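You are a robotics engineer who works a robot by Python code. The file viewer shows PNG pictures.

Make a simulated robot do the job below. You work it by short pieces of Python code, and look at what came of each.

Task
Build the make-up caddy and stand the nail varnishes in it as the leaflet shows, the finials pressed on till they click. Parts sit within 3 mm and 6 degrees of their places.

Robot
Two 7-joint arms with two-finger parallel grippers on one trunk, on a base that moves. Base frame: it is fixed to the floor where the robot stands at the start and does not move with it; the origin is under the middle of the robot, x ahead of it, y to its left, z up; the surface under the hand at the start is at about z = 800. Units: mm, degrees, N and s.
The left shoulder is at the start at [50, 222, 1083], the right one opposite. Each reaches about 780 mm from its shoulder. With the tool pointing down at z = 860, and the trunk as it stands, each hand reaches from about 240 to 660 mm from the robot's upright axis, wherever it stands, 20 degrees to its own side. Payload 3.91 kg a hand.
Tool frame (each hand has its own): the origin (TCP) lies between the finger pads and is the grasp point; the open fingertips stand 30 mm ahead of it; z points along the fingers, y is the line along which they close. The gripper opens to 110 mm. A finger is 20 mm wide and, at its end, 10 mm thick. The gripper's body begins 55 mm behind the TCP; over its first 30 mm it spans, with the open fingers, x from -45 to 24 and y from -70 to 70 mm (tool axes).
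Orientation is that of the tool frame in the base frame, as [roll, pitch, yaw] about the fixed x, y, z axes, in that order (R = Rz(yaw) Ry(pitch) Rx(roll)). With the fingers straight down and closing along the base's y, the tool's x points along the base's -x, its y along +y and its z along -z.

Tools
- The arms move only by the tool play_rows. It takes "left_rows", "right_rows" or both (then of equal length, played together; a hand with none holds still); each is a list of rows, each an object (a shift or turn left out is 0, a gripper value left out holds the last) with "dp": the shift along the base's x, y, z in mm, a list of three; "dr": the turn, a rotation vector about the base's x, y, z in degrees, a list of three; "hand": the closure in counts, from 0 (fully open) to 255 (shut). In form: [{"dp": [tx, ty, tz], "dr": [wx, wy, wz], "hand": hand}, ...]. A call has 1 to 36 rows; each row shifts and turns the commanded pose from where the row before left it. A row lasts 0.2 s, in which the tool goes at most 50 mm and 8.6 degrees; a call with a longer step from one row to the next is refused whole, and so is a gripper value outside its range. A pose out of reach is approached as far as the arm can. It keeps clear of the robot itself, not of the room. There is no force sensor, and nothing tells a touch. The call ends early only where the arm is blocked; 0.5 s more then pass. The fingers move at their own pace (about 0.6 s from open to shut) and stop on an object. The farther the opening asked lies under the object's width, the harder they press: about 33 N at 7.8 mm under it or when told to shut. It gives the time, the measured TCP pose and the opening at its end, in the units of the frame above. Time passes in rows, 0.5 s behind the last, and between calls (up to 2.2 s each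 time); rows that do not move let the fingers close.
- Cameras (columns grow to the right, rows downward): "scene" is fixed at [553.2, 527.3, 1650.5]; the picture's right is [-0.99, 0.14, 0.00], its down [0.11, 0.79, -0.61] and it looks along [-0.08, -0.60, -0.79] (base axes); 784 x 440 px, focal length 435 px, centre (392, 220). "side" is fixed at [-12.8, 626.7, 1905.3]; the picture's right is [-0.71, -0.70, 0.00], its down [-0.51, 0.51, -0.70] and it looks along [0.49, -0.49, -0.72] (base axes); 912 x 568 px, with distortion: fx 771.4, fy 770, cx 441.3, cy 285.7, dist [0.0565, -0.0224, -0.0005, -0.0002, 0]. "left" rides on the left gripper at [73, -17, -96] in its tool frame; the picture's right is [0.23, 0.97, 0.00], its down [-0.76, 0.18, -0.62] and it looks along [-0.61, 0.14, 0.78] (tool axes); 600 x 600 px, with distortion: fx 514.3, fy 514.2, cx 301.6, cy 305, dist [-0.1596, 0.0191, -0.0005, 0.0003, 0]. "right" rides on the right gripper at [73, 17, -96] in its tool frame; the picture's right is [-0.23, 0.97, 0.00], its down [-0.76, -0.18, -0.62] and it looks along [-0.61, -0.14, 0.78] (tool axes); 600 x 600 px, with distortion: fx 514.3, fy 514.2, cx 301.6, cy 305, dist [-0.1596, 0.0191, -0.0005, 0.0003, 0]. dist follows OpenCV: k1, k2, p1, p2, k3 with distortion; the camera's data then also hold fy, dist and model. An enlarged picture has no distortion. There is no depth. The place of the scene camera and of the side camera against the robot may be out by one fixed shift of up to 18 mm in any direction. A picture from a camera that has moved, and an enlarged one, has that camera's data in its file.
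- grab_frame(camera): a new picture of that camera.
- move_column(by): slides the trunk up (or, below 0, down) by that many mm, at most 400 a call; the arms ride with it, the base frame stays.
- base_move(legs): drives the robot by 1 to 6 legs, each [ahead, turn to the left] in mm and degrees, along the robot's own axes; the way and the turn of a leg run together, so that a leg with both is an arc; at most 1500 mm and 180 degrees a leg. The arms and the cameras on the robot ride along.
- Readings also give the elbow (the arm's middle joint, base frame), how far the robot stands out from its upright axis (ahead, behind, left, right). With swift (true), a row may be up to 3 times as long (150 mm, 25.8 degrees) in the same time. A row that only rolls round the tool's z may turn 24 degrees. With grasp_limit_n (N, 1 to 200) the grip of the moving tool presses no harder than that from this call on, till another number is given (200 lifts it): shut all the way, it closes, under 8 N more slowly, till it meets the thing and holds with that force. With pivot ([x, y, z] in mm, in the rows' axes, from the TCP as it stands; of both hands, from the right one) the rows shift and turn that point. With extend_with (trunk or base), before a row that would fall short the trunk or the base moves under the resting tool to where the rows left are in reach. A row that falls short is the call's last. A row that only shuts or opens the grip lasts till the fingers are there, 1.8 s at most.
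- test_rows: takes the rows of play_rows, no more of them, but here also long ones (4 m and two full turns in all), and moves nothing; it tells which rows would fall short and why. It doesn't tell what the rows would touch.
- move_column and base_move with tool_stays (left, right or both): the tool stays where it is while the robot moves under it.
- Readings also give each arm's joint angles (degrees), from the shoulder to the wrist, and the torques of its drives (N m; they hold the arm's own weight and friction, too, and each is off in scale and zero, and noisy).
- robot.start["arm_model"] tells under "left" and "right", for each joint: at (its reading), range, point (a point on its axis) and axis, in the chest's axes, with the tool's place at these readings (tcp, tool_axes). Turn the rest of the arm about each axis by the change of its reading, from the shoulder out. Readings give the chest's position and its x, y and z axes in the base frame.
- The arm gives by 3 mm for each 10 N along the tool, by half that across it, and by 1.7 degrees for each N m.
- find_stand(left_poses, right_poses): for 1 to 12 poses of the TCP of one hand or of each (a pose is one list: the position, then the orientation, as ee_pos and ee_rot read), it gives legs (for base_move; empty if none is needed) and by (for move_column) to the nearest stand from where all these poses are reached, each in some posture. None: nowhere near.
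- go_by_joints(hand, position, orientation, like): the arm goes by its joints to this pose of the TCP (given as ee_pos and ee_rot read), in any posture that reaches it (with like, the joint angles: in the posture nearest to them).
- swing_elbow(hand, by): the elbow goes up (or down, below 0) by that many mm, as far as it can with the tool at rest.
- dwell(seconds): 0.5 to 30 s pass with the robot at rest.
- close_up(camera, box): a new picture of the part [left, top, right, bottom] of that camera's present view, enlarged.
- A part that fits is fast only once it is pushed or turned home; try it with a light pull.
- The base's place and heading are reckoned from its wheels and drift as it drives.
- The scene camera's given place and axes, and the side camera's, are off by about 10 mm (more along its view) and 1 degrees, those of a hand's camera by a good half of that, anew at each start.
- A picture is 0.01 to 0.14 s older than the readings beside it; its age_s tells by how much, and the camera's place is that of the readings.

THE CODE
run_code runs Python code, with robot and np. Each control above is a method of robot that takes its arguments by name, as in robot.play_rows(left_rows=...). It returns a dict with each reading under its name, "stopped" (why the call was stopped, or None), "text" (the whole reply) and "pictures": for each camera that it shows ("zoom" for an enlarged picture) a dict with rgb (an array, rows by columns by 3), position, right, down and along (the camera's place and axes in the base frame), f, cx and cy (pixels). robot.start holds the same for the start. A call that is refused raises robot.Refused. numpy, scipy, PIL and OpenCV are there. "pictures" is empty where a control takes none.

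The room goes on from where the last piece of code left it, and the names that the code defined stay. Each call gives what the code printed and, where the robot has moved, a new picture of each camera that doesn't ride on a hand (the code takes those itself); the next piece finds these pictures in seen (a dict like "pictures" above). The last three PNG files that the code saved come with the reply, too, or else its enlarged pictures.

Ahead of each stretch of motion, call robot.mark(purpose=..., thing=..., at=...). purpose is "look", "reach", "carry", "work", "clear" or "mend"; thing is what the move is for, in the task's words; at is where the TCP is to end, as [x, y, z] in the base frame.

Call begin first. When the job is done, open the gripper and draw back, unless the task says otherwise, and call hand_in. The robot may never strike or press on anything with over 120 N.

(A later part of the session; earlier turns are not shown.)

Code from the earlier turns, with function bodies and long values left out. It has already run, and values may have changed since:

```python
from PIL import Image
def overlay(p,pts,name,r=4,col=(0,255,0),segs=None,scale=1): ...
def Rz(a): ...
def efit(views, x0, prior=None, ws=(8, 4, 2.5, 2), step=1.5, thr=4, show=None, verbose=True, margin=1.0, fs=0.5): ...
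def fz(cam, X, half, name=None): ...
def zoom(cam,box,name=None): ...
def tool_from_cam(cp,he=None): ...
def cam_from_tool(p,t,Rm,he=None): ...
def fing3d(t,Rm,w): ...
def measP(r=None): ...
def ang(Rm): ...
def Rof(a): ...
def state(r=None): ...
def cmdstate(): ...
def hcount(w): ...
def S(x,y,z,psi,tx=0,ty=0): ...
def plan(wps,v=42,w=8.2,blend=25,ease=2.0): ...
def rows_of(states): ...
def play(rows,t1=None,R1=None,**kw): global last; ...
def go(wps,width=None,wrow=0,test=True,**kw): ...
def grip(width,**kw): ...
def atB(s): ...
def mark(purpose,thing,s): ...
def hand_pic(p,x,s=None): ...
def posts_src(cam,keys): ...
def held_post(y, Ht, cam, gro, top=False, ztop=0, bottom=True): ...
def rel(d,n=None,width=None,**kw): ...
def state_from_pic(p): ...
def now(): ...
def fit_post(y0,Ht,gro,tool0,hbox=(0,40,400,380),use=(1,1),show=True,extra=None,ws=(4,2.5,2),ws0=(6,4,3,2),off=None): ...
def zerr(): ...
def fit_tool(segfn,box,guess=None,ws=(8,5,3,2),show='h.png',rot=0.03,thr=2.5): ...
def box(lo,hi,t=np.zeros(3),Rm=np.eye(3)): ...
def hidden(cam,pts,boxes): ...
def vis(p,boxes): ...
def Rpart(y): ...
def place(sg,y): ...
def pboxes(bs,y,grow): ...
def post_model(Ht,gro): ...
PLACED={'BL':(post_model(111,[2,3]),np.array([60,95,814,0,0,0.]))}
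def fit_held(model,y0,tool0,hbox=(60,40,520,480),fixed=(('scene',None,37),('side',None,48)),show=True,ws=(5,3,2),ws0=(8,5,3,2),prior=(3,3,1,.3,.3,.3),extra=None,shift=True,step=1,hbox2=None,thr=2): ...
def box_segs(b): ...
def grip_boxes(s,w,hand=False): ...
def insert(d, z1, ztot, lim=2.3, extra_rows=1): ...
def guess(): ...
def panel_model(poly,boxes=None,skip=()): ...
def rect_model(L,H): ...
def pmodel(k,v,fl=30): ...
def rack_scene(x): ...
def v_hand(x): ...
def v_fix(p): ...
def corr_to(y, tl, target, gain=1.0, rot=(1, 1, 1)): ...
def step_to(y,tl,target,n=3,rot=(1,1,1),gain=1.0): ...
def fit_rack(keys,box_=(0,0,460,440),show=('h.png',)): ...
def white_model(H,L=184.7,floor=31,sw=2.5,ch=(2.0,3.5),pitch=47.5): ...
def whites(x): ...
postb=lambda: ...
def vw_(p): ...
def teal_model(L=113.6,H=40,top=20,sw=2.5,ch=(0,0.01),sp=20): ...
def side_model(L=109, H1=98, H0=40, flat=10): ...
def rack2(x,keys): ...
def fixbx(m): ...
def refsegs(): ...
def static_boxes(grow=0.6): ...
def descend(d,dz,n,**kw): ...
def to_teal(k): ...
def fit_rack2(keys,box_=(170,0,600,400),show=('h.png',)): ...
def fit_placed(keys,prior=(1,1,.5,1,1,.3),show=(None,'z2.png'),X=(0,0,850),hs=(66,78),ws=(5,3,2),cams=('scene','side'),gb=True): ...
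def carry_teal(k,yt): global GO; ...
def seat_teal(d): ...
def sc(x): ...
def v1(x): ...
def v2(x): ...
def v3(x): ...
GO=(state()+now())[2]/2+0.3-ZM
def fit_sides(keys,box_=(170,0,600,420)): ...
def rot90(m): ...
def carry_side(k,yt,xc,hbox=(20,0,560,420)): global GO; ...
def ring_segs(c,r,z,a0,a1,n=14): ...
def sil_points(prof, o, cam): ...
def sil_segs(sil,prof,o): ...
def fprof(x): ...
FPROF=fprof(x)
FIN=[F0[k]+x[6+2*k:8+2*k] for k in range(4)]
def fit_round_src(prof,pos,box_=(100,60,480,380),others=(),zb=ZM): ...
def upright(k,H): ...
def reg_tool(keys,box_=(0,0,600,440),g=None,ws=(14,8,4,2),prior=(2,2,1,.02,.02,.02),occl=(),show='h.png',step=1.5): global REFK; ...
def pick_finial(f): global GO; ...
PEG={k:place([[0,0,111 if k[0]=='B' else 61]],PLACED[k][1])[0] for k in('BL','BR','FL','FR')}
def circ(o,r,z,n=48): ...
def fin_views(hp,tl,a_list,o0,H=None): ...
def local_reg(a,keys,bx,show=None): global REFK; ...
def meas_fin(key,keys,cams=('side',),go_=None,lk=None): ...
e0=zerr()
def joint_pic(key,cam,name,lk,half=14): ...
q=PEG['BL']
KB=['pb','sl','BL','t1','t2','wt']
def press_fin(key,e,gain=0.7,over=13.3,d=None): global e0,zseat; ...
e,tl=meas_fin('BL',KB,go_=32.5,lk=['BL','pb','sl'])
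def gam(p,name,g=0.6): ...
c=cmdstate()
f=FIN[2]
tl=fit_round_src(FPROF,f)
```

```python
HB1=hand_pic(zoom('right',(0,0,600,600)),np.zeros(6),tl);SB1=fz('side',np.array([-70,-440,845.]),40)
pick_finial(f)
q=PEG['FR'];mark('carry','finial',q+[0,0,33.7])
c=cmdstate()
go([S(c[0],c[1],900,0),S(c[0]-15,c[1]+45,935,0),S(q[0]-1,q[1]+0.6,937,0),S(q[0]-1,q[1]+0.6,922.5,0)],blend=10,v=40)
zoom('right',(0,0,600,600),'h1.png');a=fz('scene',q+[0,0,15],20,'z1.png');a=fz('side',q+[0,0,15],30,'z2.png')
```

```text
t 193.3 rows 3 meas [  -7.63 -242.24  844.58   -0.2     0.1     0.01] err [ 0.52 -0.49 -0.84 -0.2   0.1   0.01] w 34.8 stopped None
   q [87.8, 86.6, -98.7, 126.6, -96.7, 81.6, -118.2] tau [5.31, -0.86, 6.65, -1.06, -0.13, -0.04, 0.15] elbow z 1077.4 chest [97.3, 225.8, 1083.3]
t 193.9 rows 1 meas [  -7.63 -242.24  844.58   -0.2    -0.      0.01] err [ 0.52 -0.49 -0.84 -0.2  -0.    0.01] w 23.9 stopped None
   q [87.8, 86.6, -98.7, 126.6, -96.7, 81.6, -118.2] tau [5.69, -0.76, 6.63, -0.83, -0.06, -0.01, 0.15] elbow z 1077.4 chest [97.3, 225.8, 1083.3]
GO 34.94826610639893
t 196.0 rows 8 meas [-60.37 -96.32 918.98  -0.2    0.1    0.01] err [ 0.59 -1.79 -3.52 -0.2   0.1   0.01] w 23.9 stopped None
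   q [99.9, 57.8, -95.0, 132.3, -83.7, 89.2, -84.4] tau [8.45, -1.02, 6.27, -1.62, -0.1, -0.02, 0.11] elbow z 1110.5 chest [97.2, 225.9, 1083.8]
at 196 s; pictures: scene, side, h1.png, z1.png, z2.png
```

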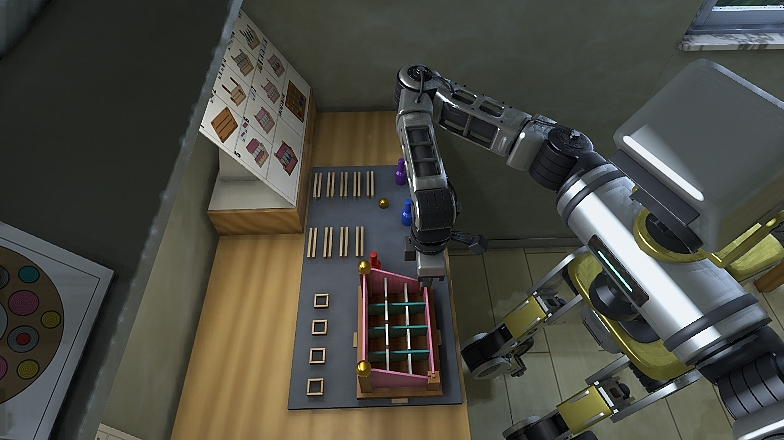

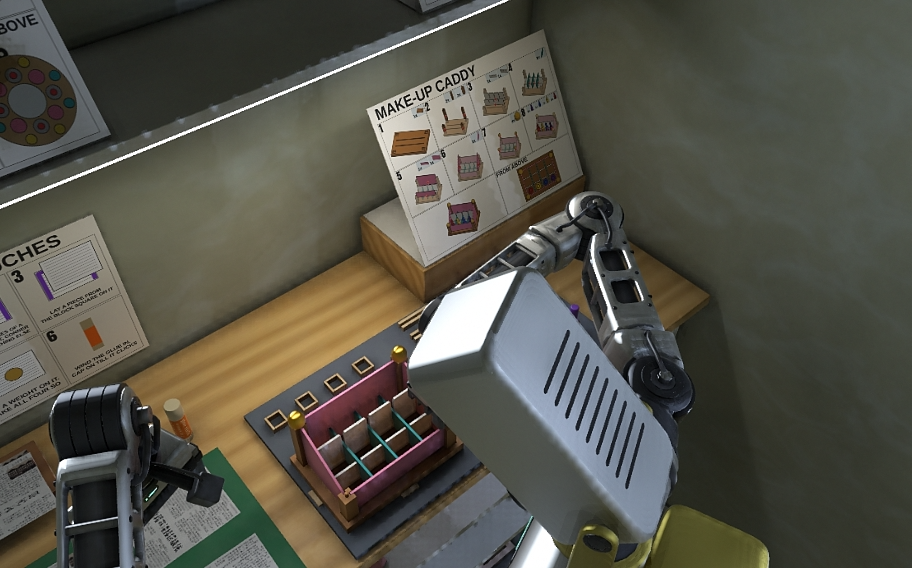

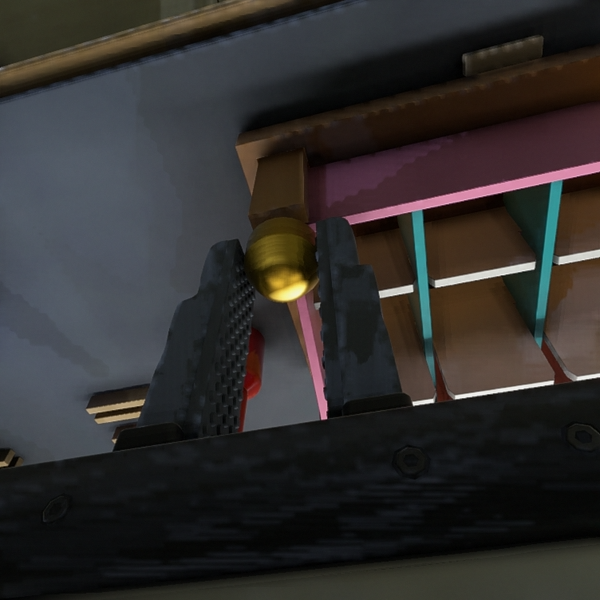

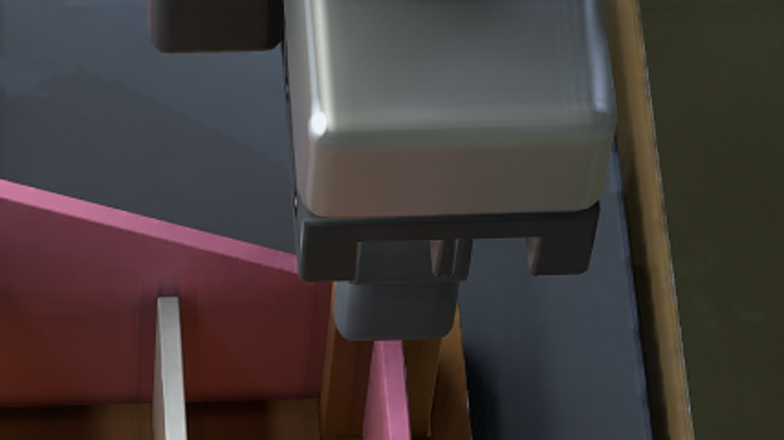

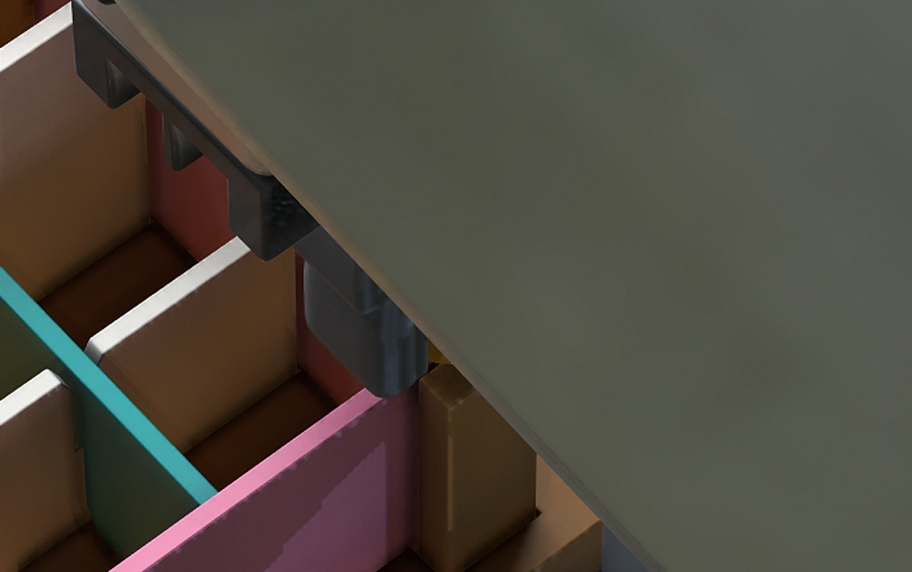

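```python
KF=['pf','sr','FR','t2','t3','ws']
def meas_fin1(key,keys,go_):
    q=PEG[key];g=guess()
    o0=np.r_[g[0]-0.7,g[1]-0.3,g[2]-go_];fb=[box(o0-[14,14,1],o0+[14,14,26])]
    tl=reg_tool(keys,occl=fb,show='h0.png')
    hz=zoom('right',(190,160,390,360));hp=hand_pic(hz,np.zeros(6),tl);o0=np.r_[tl[0]-0.5,tl[1]-0.25,tl[2]-go_]
    v=fin_views(hp,tl,[],o0)[0]
    x=efit([lambda x:v(np.r_[x,o0[2],0.06,-0.05])],o0[:2],ws=(14,8,3),step=0.5,margin=0.2,thr=2,show=['h1.png'],fs=2)
    o=np.r_[x,o0[2]];print('finial-peg',o-q,'finial-tool',o-tl[:3])
    b=dict(hp);b['rgb']=np.clip((hp['rgb']/255.)**0.6*255,0,255).astype(np.uint8)
    overlay(b,None,'h2.png',segs=list(place(PLACED[key][0]['sg'],PLACED[key][1])))
    return o-q,tl
e,tl=meas_fin1('FR',KF,33.5)
```

```text
fit [-0.3  -0.43  0.1  -0.09  0.08 -0.02] | 733/814 0.25
tool [-59.89 -94.61 919.64  -0.09   0.08  -0.02] tool-cmd [ 1.07 -0.08 -2.86 -0.09  0.08 -0.02]
fit [-59.54 -94.94] | 98/111 0.39
finial-peg [ 0.42  0.19 10.92] finial-tool [  0.35  -0.32 -33.5 ]
at 196 s; pictures: h0.png, h1.png, h2.png
```

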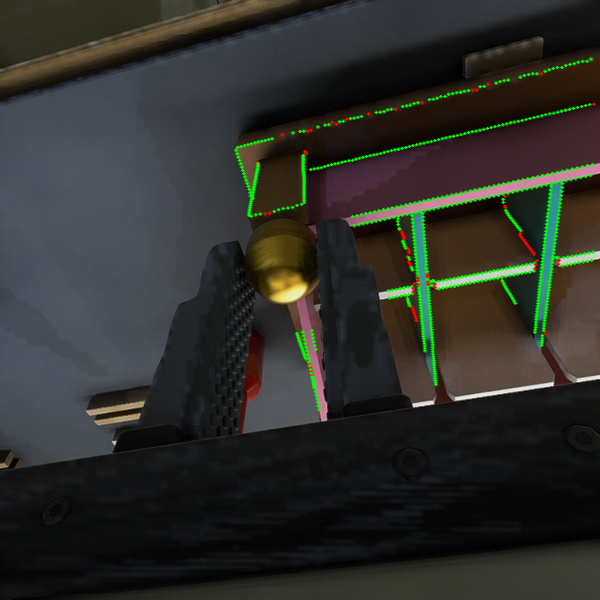

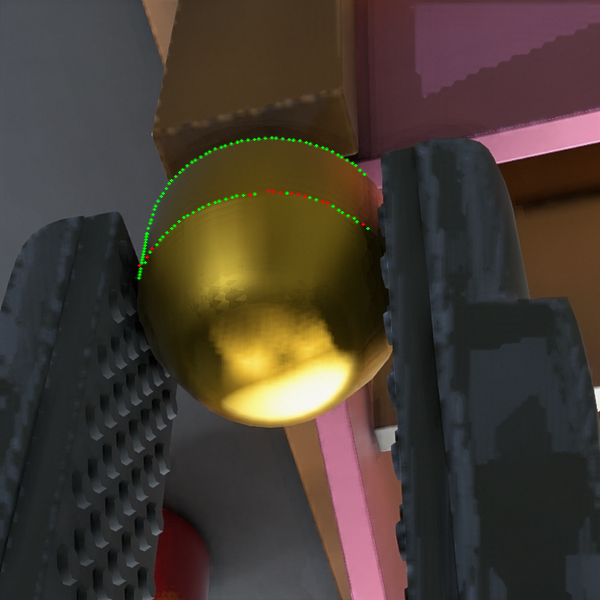

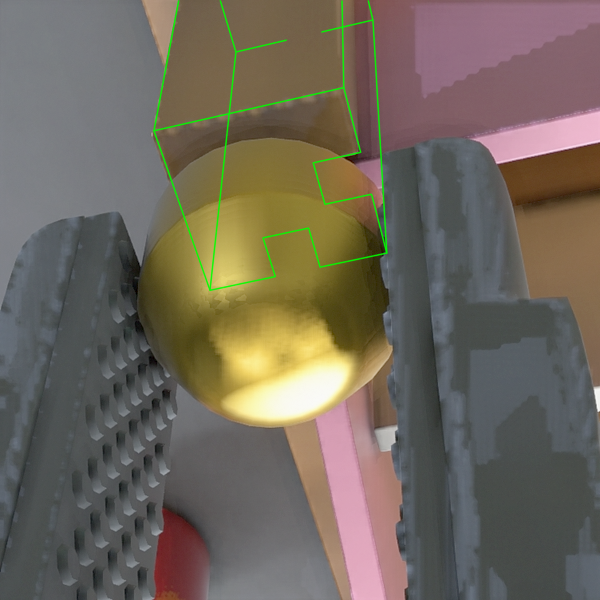

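```python
ok=press_fin('FR',e,d=np.zeros(2))
gam(zoom('right',(190,160,390,360)),'h3.png');gam(fz('side',q+[0,0,3],14),'z0.png')
e,tl=meas_fin1('FR',KF,33.0)
```

```text
t 197.2 rows 4 meas [-58.63 -95.63 912.68  -0.2    0.1    0.01] err [ 2.33 -1.1  -2.2  -0.2   0.1   0.01] w 23.9 stopped None
   q [99.0, 57.8, -95.6, 132.2, -85.0, 88.5, -84.6] tau [7.98, -2.03, 6.43, -1.92, -0.26, -0.17, 0.21] elbow z 1108.1 chest [97.5, 225.8, 1083.7]
held 0.9976402063966816
t 198.5 rows 5 meas [-58.97 -95.27 908.08   0.    -0.3    0.01] err [ 1.99 -0.73  8.5   0.   -0.3   0.01] w 24.1 stopped None
   q [97.9, 57.9, -95.9, 132.4, -86.6, 87.8, -84.6] tau [1.91, -2.32, 0.05, -2.4, -0.67, -0.5, 0.2] elbow z 1105.0 chest [95.8, 225.7, 1083.4]
held 10.92286801444277
fit [-0.77 -1.08  0.16 -0.   -0.6   0.14] | 630/759 0.35
tool [-59.57 -94.22 907.7   -0.    -0.6    0.14] tool-cmd [ 1.39  0.31  8.12 -0.   -0.6   0.14]
fit [-59.05 -94.69] | 17/37 1.31
finial-peg [ 0.91  0.44 -0.51] finial-tool [  0.52  -0.47 -33.  ]
at 199 s; pictures: scene, side, h0.png, h1.png, h2.png
```

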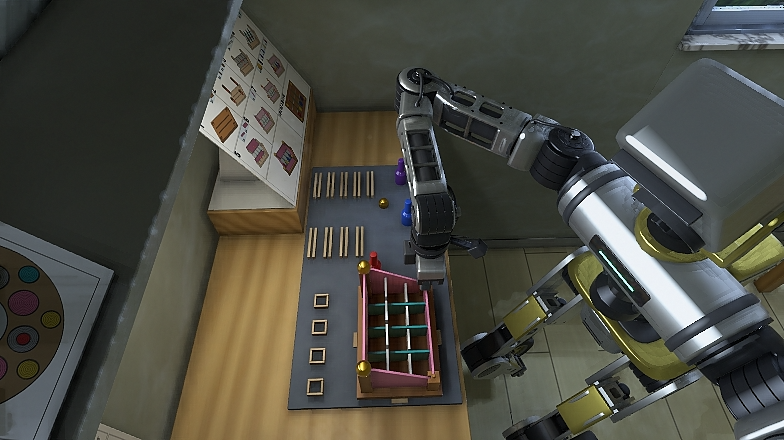

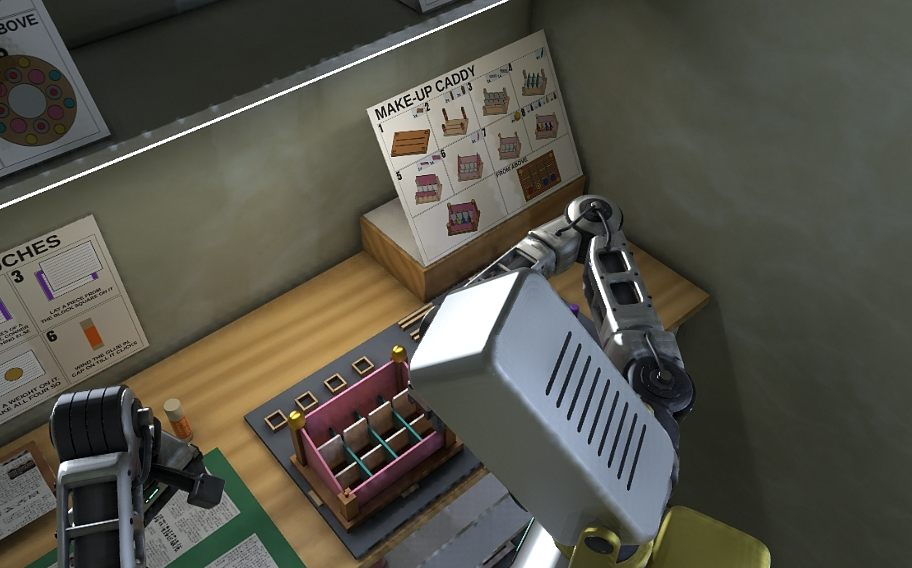

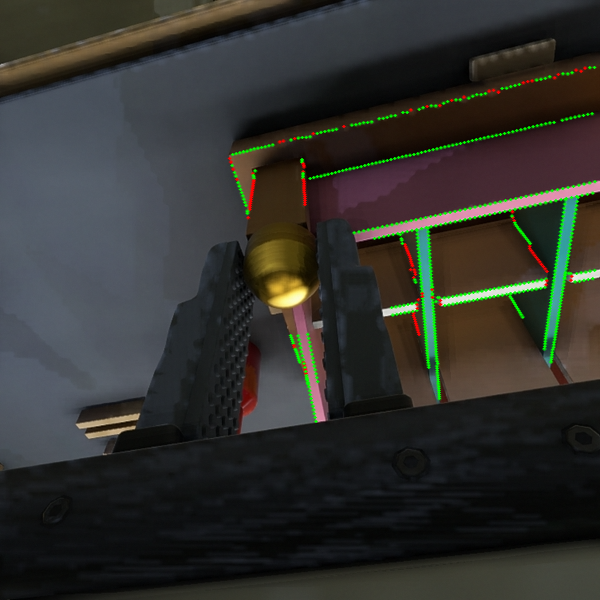

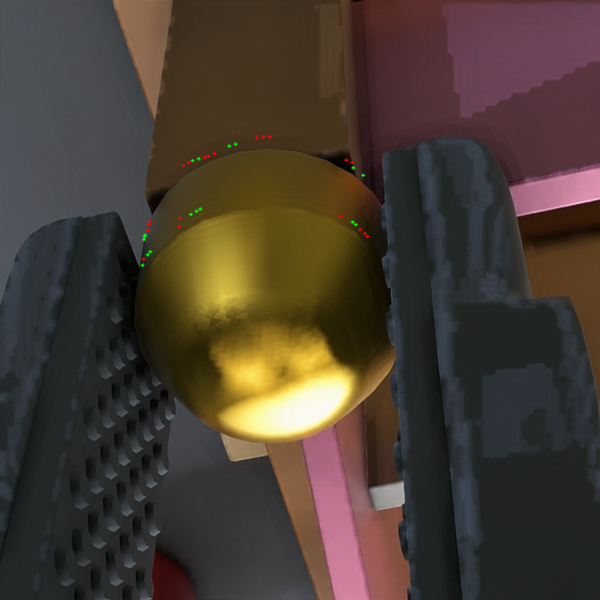

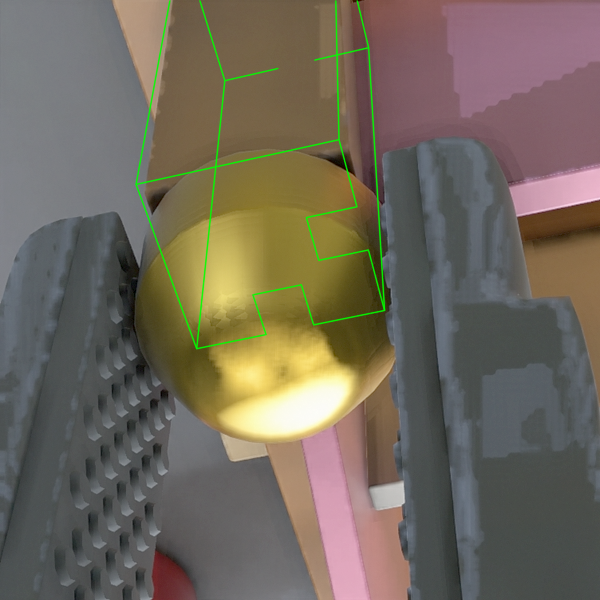

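```python
rel([0,0,10.9+3.2],n=4);print('held',zerr()-e0)
gam(fz('side',q+[0,0,3],14),'z1.png');gam(zoom('right',(190,160,390,360)),'h1.png')
Image.fromarray(np.hstack([np.array(Image.open('h3.png')),np.array(Image.open('h1.png'))])).save('h4.png')
Image.fromarray(np.vstack([np.array(Image.open('z0.png'))[150:500],np.array(Image.open('z1.png'))[150:500]])).save('z2.png')
```

```text
t 199.8 rows 4 meas [-57.43 -94.6  911.78  -0.1    0.1    0.11] err [ 3.53 -0.07 -1.9  -0.1   0.1   0.11] w 24.0 stopped None
   q [98.4, 58.0, -95.2, 132.2, -85.3, 88.6, -84.9] tau [8.75, -2.03, 6.39, -2.63, -0.18, 0.21, 0.18] elbow z 1108.1 chest [97.3, 226.6, 1082.3]
held 1.4028862401751212
at 200 s; pictures: scene, side, h1.png, h4.png, z2.png
```

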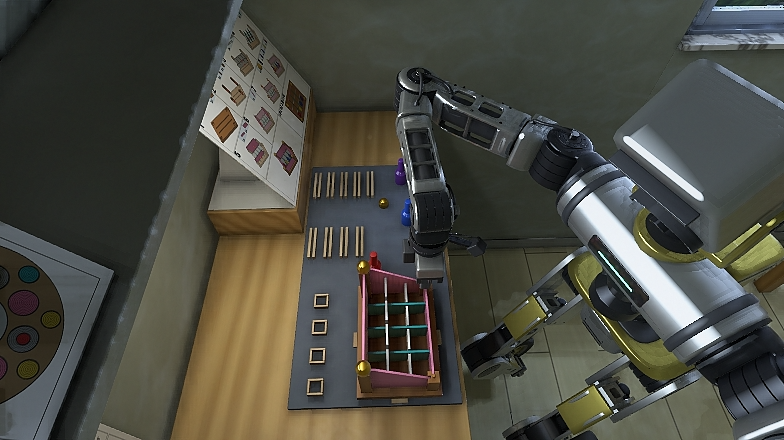

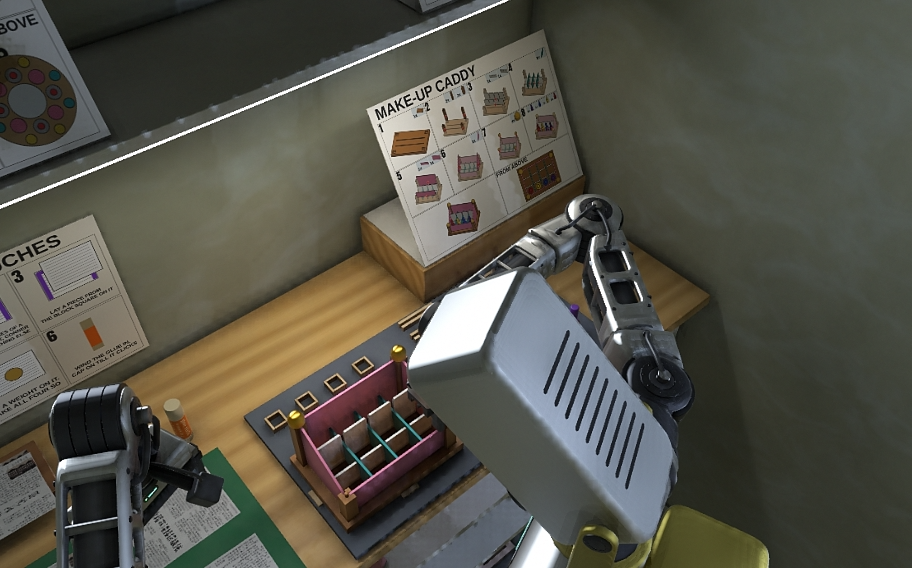

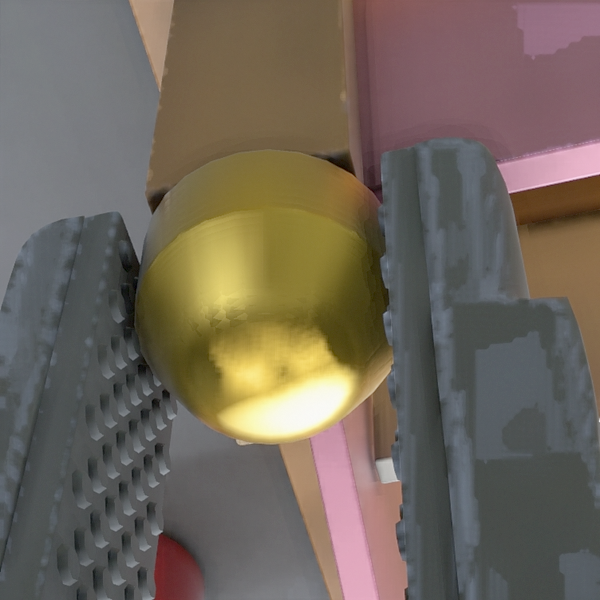

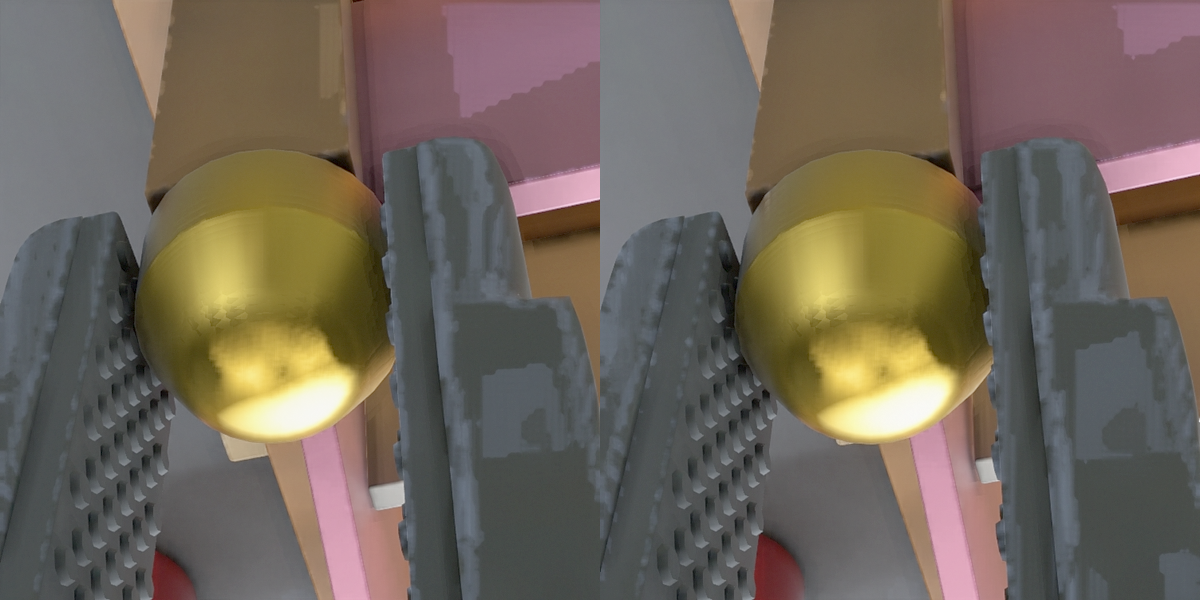

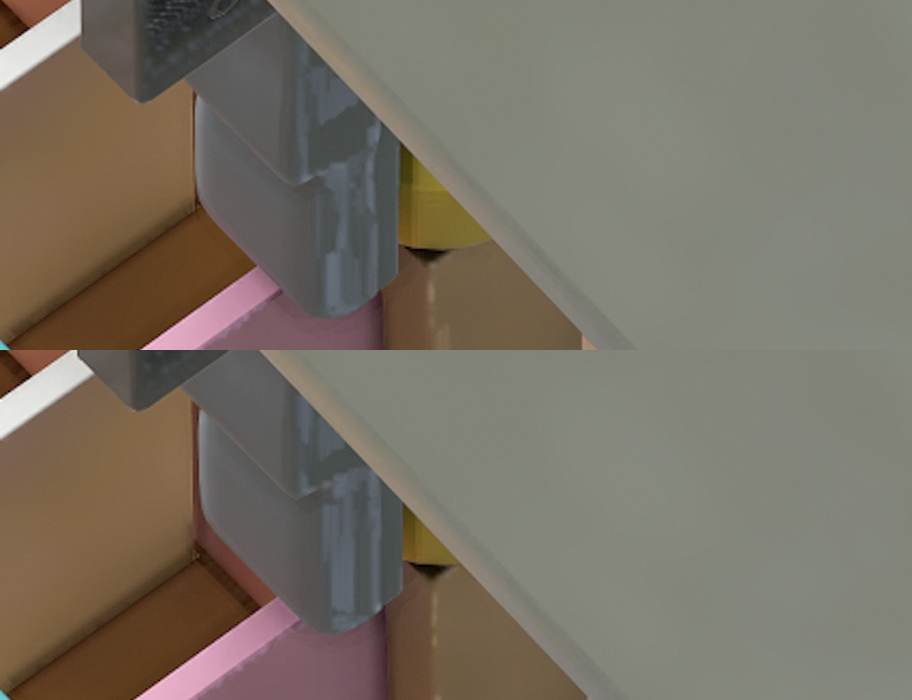

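```python
gam(fz('side',np.array([-20,-80,850.]),30),'z0.png')
rel([0,0,-7],n=3);print('held',zerr()-e0)
gam(fz('side',q+[0,0,3],14),'z1.png');gam(fz('side',np.array([-20,-80,850.]),30),'z2.png')
```

```text
t 200.6 rows 3 meas [-59.62 -94.83 908.38  -0.2   -0.     0.01] err [ 1.34 -0.3   1.7  -0.2  -0.    0.01] w 24.0 stopped None
   q [97.7, 57.9, -95.6, 132.3, -86.3, 88.2, -84.6] tau [6.76, -2.44, 5.08, -1.76, -0.35, -0.2, 0.19] elbow z 1104.6 chest [96.9, 226.5, 1082.5]
held 4.209595303296055
at 201 s; pictures: scene, side, z0.png, z1.png, z2.png
```

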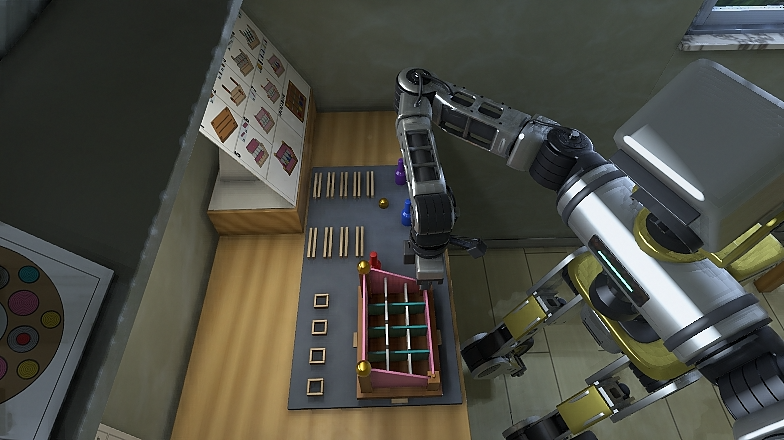

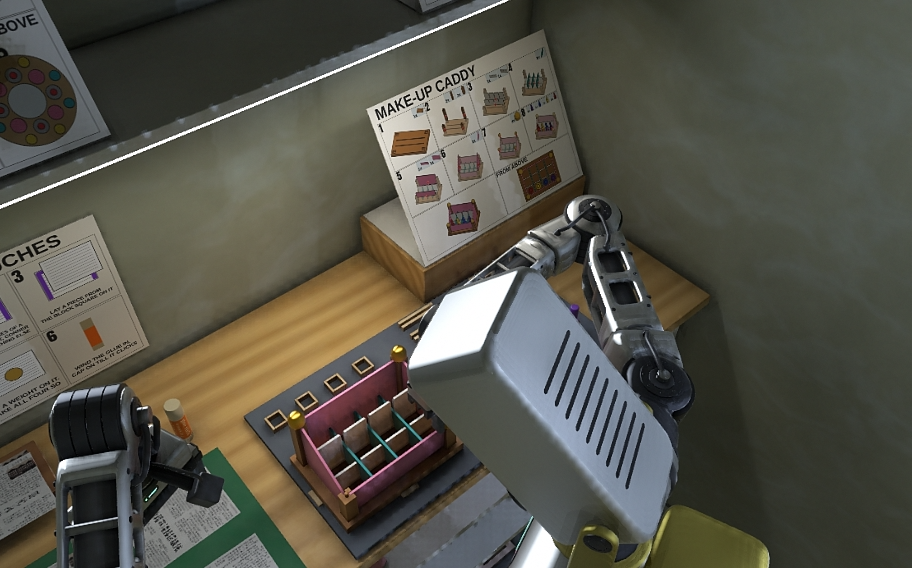

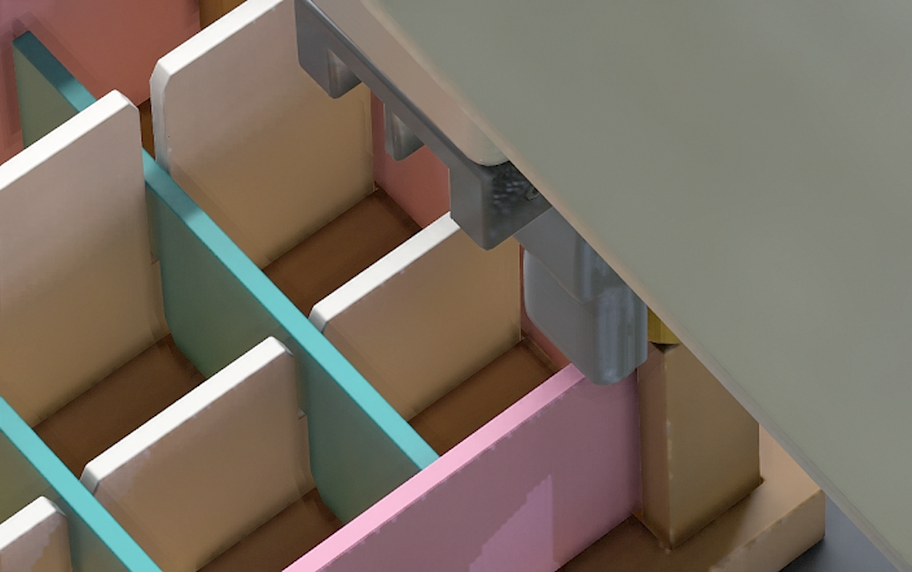

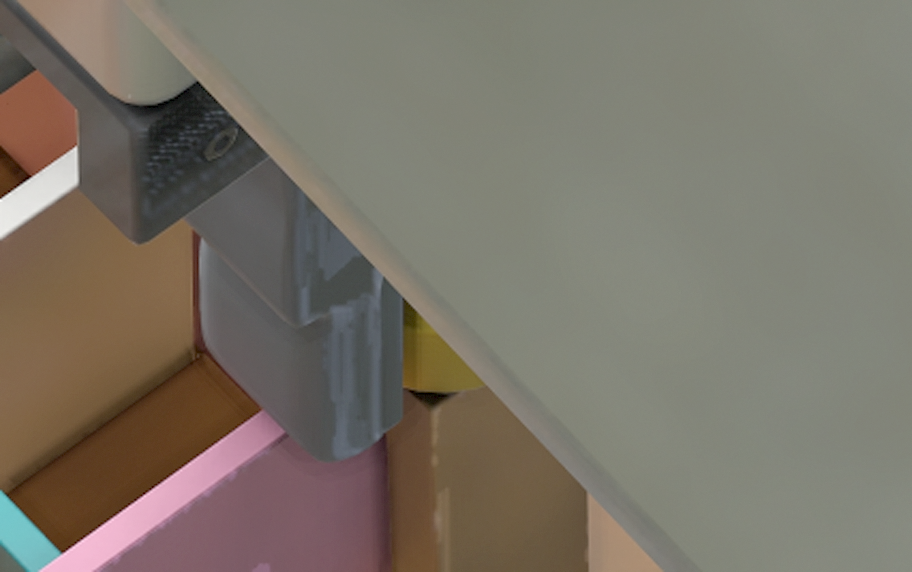

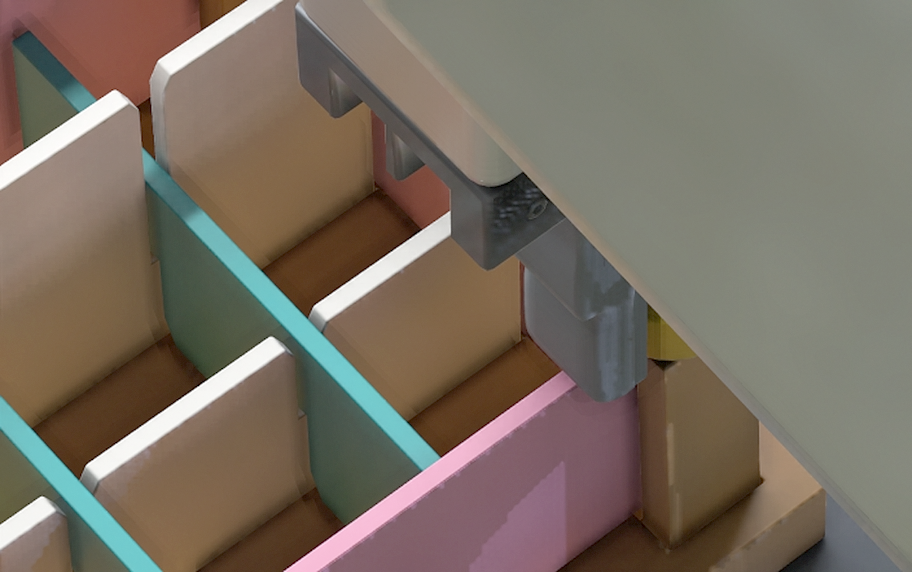

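```python
c=cmdstate();mark('clear','finial',np.r_[c[:2],945]);grip(35)
f=FIN[3];mark('reach','finial',np.r_[f,842.8])
go([S(c[0],c[1],946,0),S(f[0]-8,f[1]+25,946,0),S(f[0]-1.5,f[1]-0.2,910,0),S(f[0]-1.5,f[1]-0.2,874,0)],blend=18)
zoom('right',(0,0,600,600),'h0.png')
tl=fit_round_src(FPROF,f)
HB2=hand_pic(zoom('right',(0,0,600,600)),np.zeros(6),tl)
gam(fz('scene',np.array([0,-70,870.]),45),'z0.png')
```

```text
t 201.2 rows 1 meas [-59.23 -94.69 907.88  -0.    -0.2   -0.09] err [ 1.73 -0.16  1.2  -0.   -0.2  -0.09] w 34.6 stopped None
   q [97.7, 58.0, -95.6, 132.4, -86.5, 88.0, -84.6] tau [6.83, -1.17, 5.51, -1.85, -0.09, -0.18, 0.18] elbow z 1102.5 chest [97.1, 226.5, 1082.3]
t 203.7 rows 10 meas [  19.52 -341.81  870.38   -0.2    -0.      0.11] err [ 1.26 -0.88 -3.62 -0.2  -0.    0.11] w 34.9 stopped None
   q [96.9, 98.7, -100.8, 116.2, -92.8, 87.0, -141.1] tau [3.73, -3.06, 7.0, -1.01, -0.19, -0.1, 0.23] elbow z 1078.0 chest [97.3, 226.5, 1082.3]
fit [-0.97 -1.11  0.55 -0.    0.   -0.  ] | 123/126 0.21
tool [  19.72 -341.7   871.44   -0.      0.     -0.  ] tool-cmd [ 1.46 -0.77 -2.56 -0.    0.   -0.  ]
at 204 s; pictures: scene, side, h0.png, h.png, z0.png
```

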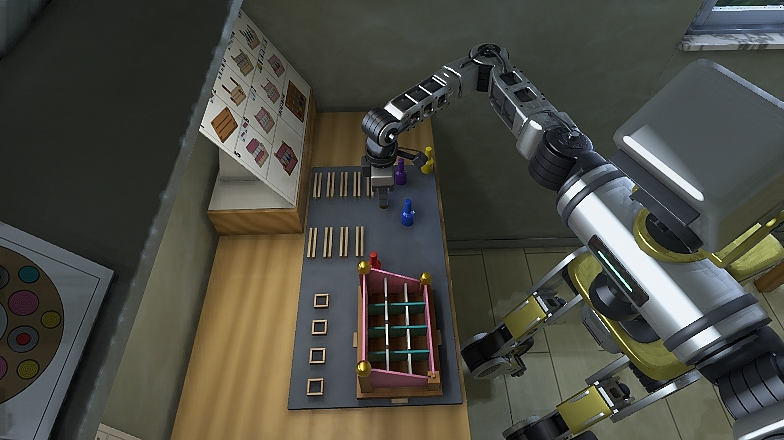

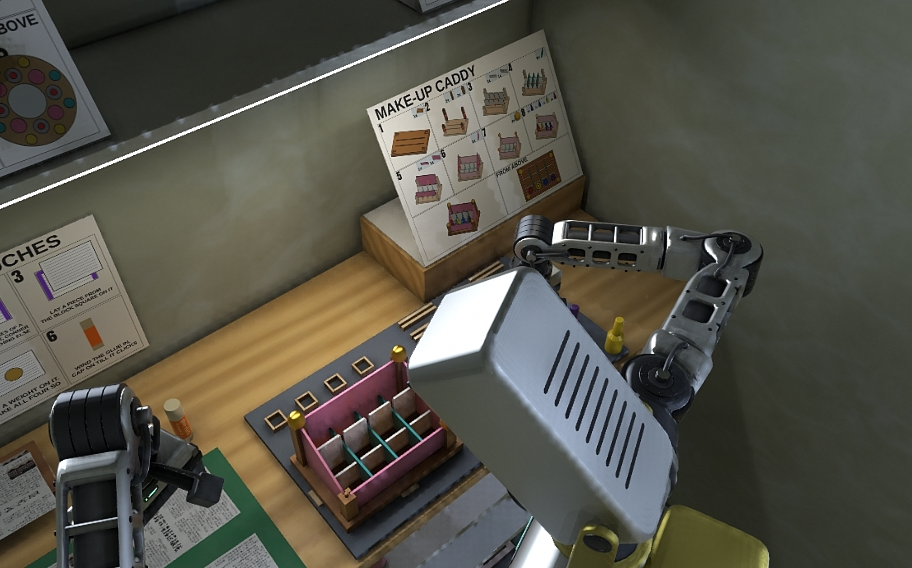

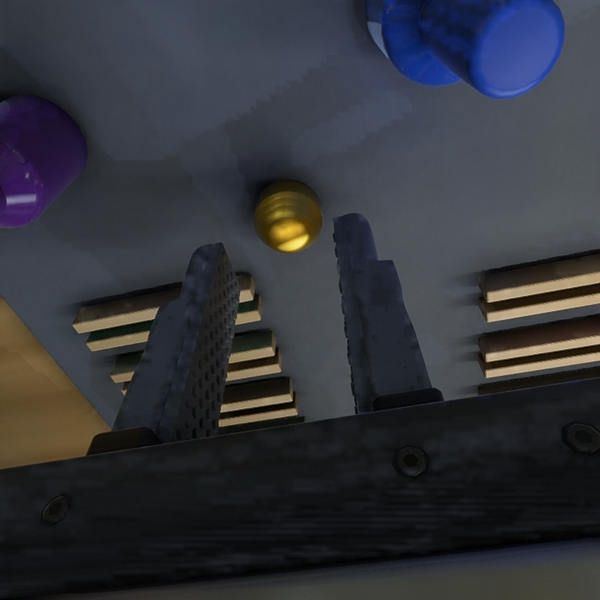

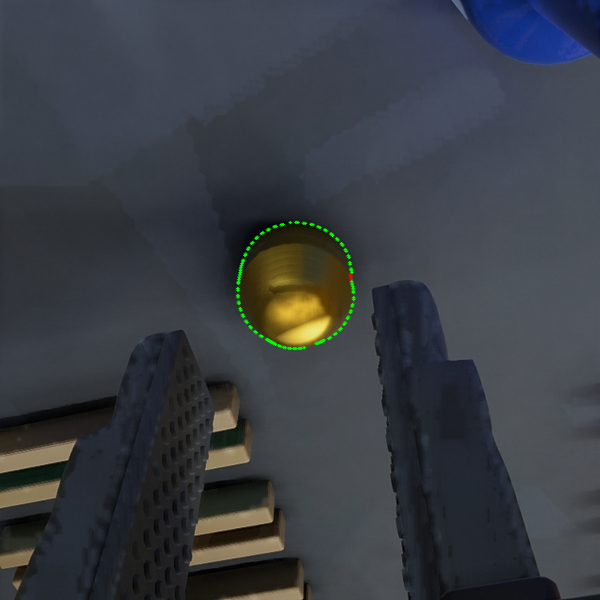

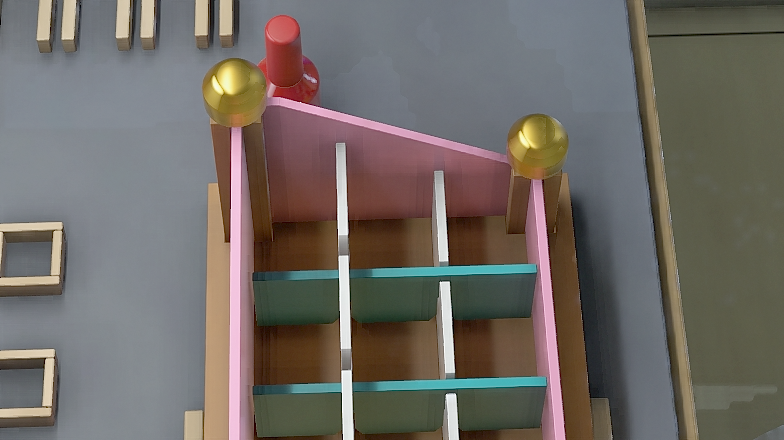

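```python
P0=dict(PLACED)
fit_placed(['BL','BR','FL','FR','pb','pf','sl','sr'],show=('z1.png','z2.png'),X=(0,0,865),hs=(72,86),prior=(.5,.5,.5,.5,.5,.3))
def top(k,H): y=PLACED[k][1];return place(np.array([[[0,0,0.],[0,0,H]]]),y)[0,1]
print(top('FL',61),PEG['FL'])
```

```text
1471/1603 0.13 1247/1324 0.17
BL [ 59.55  94.83 815.22  -0.06  -0.03  -0.03]
BR [ 60.2  -95.25 814.13  -0.17  -0.25  -0.67]
FL [-60.    95.51 814.99  -0.12   0.1   -0.07]
FR [-60.14 -94.92 814.16   0.38  -0.2   -1.34]
pb [ 60.01  -0.1  825.62  -0.03   0.01  -0.02]
pf [-59.71   0.22 825.59   0.02   0.06   0.13]
sl [  1.2   95.33 825.18   0.38   0.54  -0.04]
sr [  0.6  -95.03 825.19   0.06   0.13  -0.13]
[-59.9   95.64 875.99] [-59.82  95.28 875.82]
at 204 s; pictures: z1.png, z2.png
```

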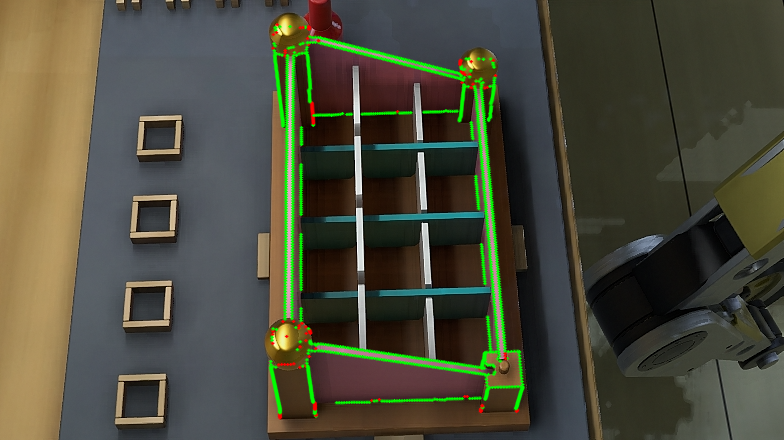

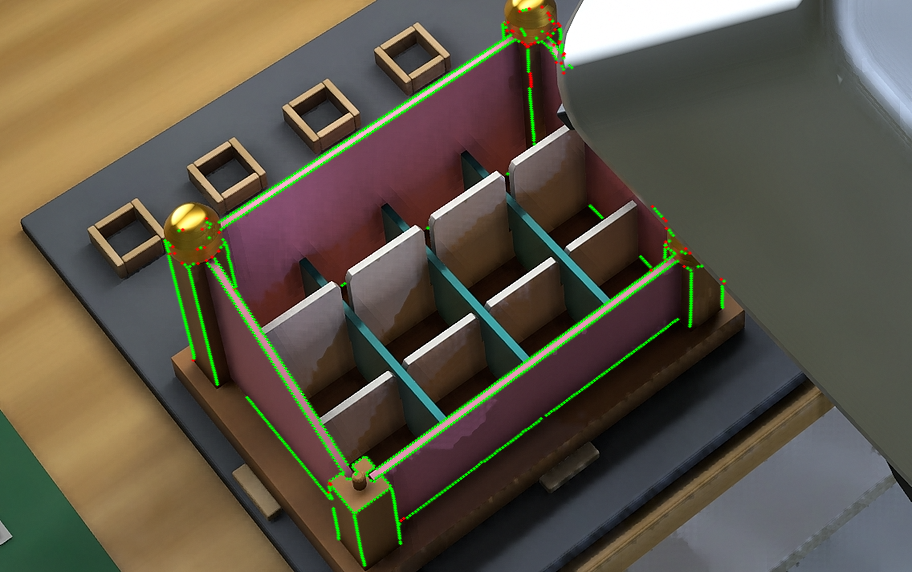

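```python
for k in('BL','BR','FR'): PLACED[k]=P0[k]
PEG['FL']=np.array([-59.87,95.5,875.9])
pick_finial(f)
q=PEG['FL'];mark('carry','finial',q+[0,0,33.7])
c=cmdstate()
go([S(c[0],c[1],935,0),S(-52,-150,954,0),S(-60,-40,954,0),S(q[0]-1.5,q[1]+0.8,945,0),S(q[0]-1.5,q[1]+0.8,924,0)],blend=12,v=48)
KL=['pf','sl','FL','t1','t2','ws']
e,tl=meas_fin('FL',KL,go_=GO-1.4,lk=['FL','pf','sl'])
```

```text
t 204.7 rows 3 meas [  20.37 -342.22  843.28   -0.2    -0.      0.01] err [ 2.06 -1.96 -2.08 -0.2  -0.    0.01] w 34.9 stopped None
   q [93.7, 97.9, -103.6, 115.5, -94.9, 81.4, -140.7] tau [3.82, -1.95, 6.97, -1.37, -0.12, -0.04, 0.23] elbow z 1074.9 chest [97.3, 226.5, 1082.3]
t 205.3 rows 1 meas [  20.37 -342.22  843.28   -0.2    -0.      0.01] err [ 2.06 -1.96 -2.08 -0.2  -0.    0.01] w 23.9 stopped None
   q [93.7, 97.9, -103.6, 115.5, -95.0, 81.4, -140.7] tau [3.82, -1.98, 6.89, -1.48, -0.04, 0.0, 0.17] elbow z 1074.9 chest [97.3, 226.5, 1082.3]
GO 33.64639251503536
t 208.3 rows 13 meas [-59.42  96.88 921.78  -0.2   -0.     0.01] err [ 1.95  0.58 -2.22 -0.2  -0.    0.01] w 23.9 stopped None
   q [98.1, 18.4, -94.1, 102.1, -82.8, 87.1, -75.5] tau [11.86, -0.42, 7.12, -1.9, -0.13, -0.11, 0.16] elbow z 1123.7 chest [96.8, 225.3, 1083.9]
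fit [-0.75 -0.97 -0.35 -0.21  0.08 -0.05] | 656/668 0.15
tool [-59.31  96.5  921.57  -0.21   0.08  -0.05] tool-cmd [ 2.06  0.2  -2.43 -0.21  0.08 -0.05]
fit [ 0.07 -0.06] | 208/280 0.46
fit [-60.38  96.17 889.55  -0.07  -0.14] | 94/109 0.41 22/30 0.26
finial-peg [-0.51  0.67 13.65] finial-tool [ -1.07  -0.33 -32.02]
at 208 s; pictures: scene, side, h0.png, h1.png, z1.png
```

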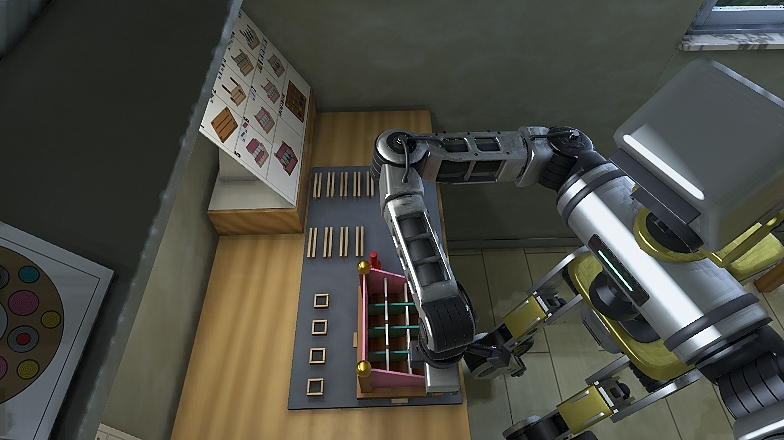

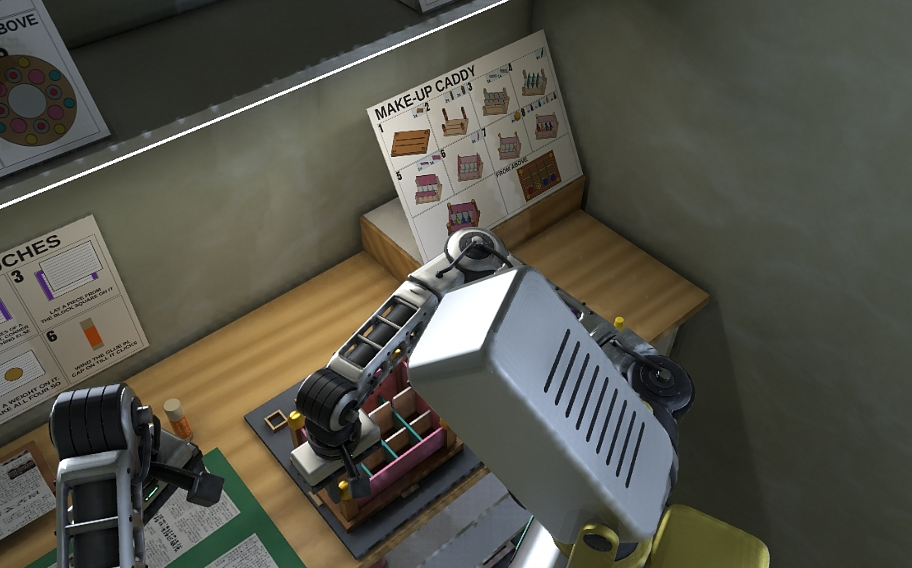

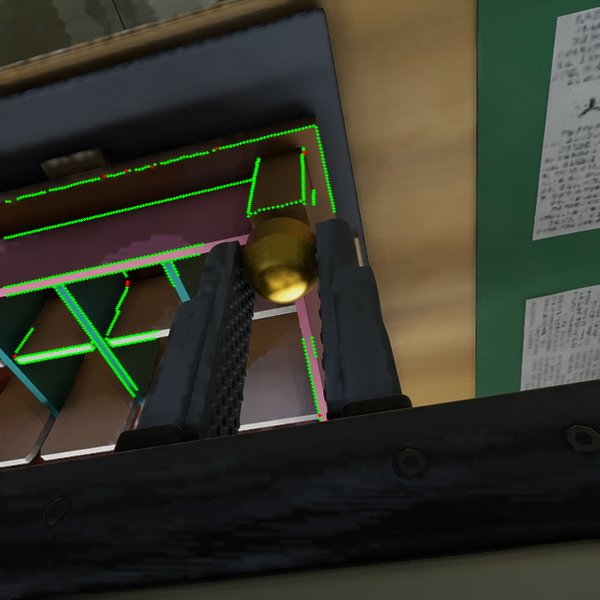

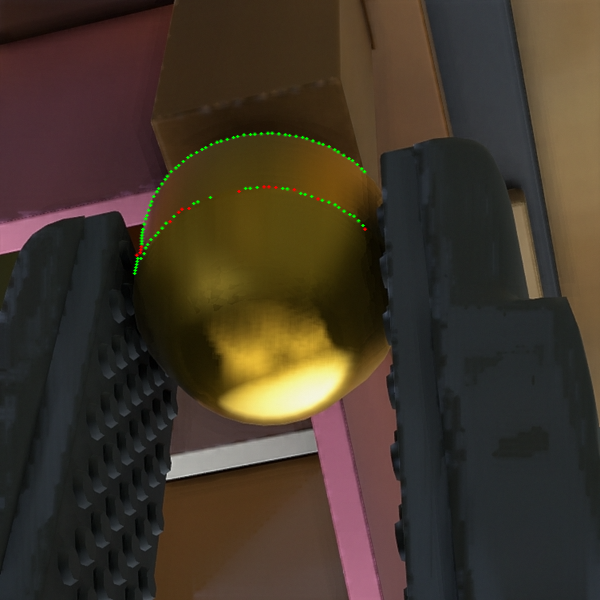

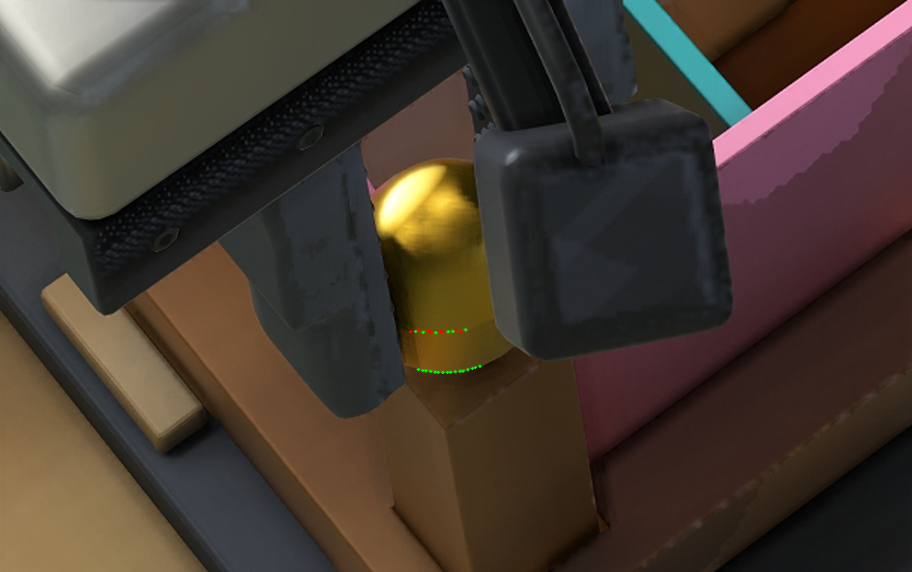

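```python
ok=press_fin('FL',e,d=np.array([0.15,-0.25]),over=12.5)
gam(zoom('right',(190,160,390,360)),'h3.png');gam(fz('side',q+[0,0,3],14),'z0.png')
```

```text
t 209.6 rows 4 meas [-58.41  94.97 910.98  -0.2   -0.     0.01] err [ 2.81 -1.08 -2.67 -0.2  -0.    0.01] w 23.9 stopped None
   q [97.0, 18.5, -94.9, 102.1, -84.0, 86.2, -75.5] tau [11.62, -0.24, 6.91, -1.62, -0.17, -0.11, 0.23] elbow z 1115.9 chest [96.8, 225.4, 1083.8]
held -0.5938271375947579
t 210.8 rows 5 meas [-60.59  95.55 909.38   0.2   -0.2   -0.09] err [ 0.63 -0.5  10.23  0.2  -0.2  -0.09] w 23.9 stopped None
   q [97.5, 18.5, -96.0, 102.5, -84.1, 84.9, -75.4] tau [4.13, -1.93, 0.12, -1.87, -0.25, -0.23, 0.17] elbow z 1119.2 chest [97.4, 225.5, 1084.7]
held 12.1999535194783
at 211 s; pictures: scene, side, h3.png, z0.png
```

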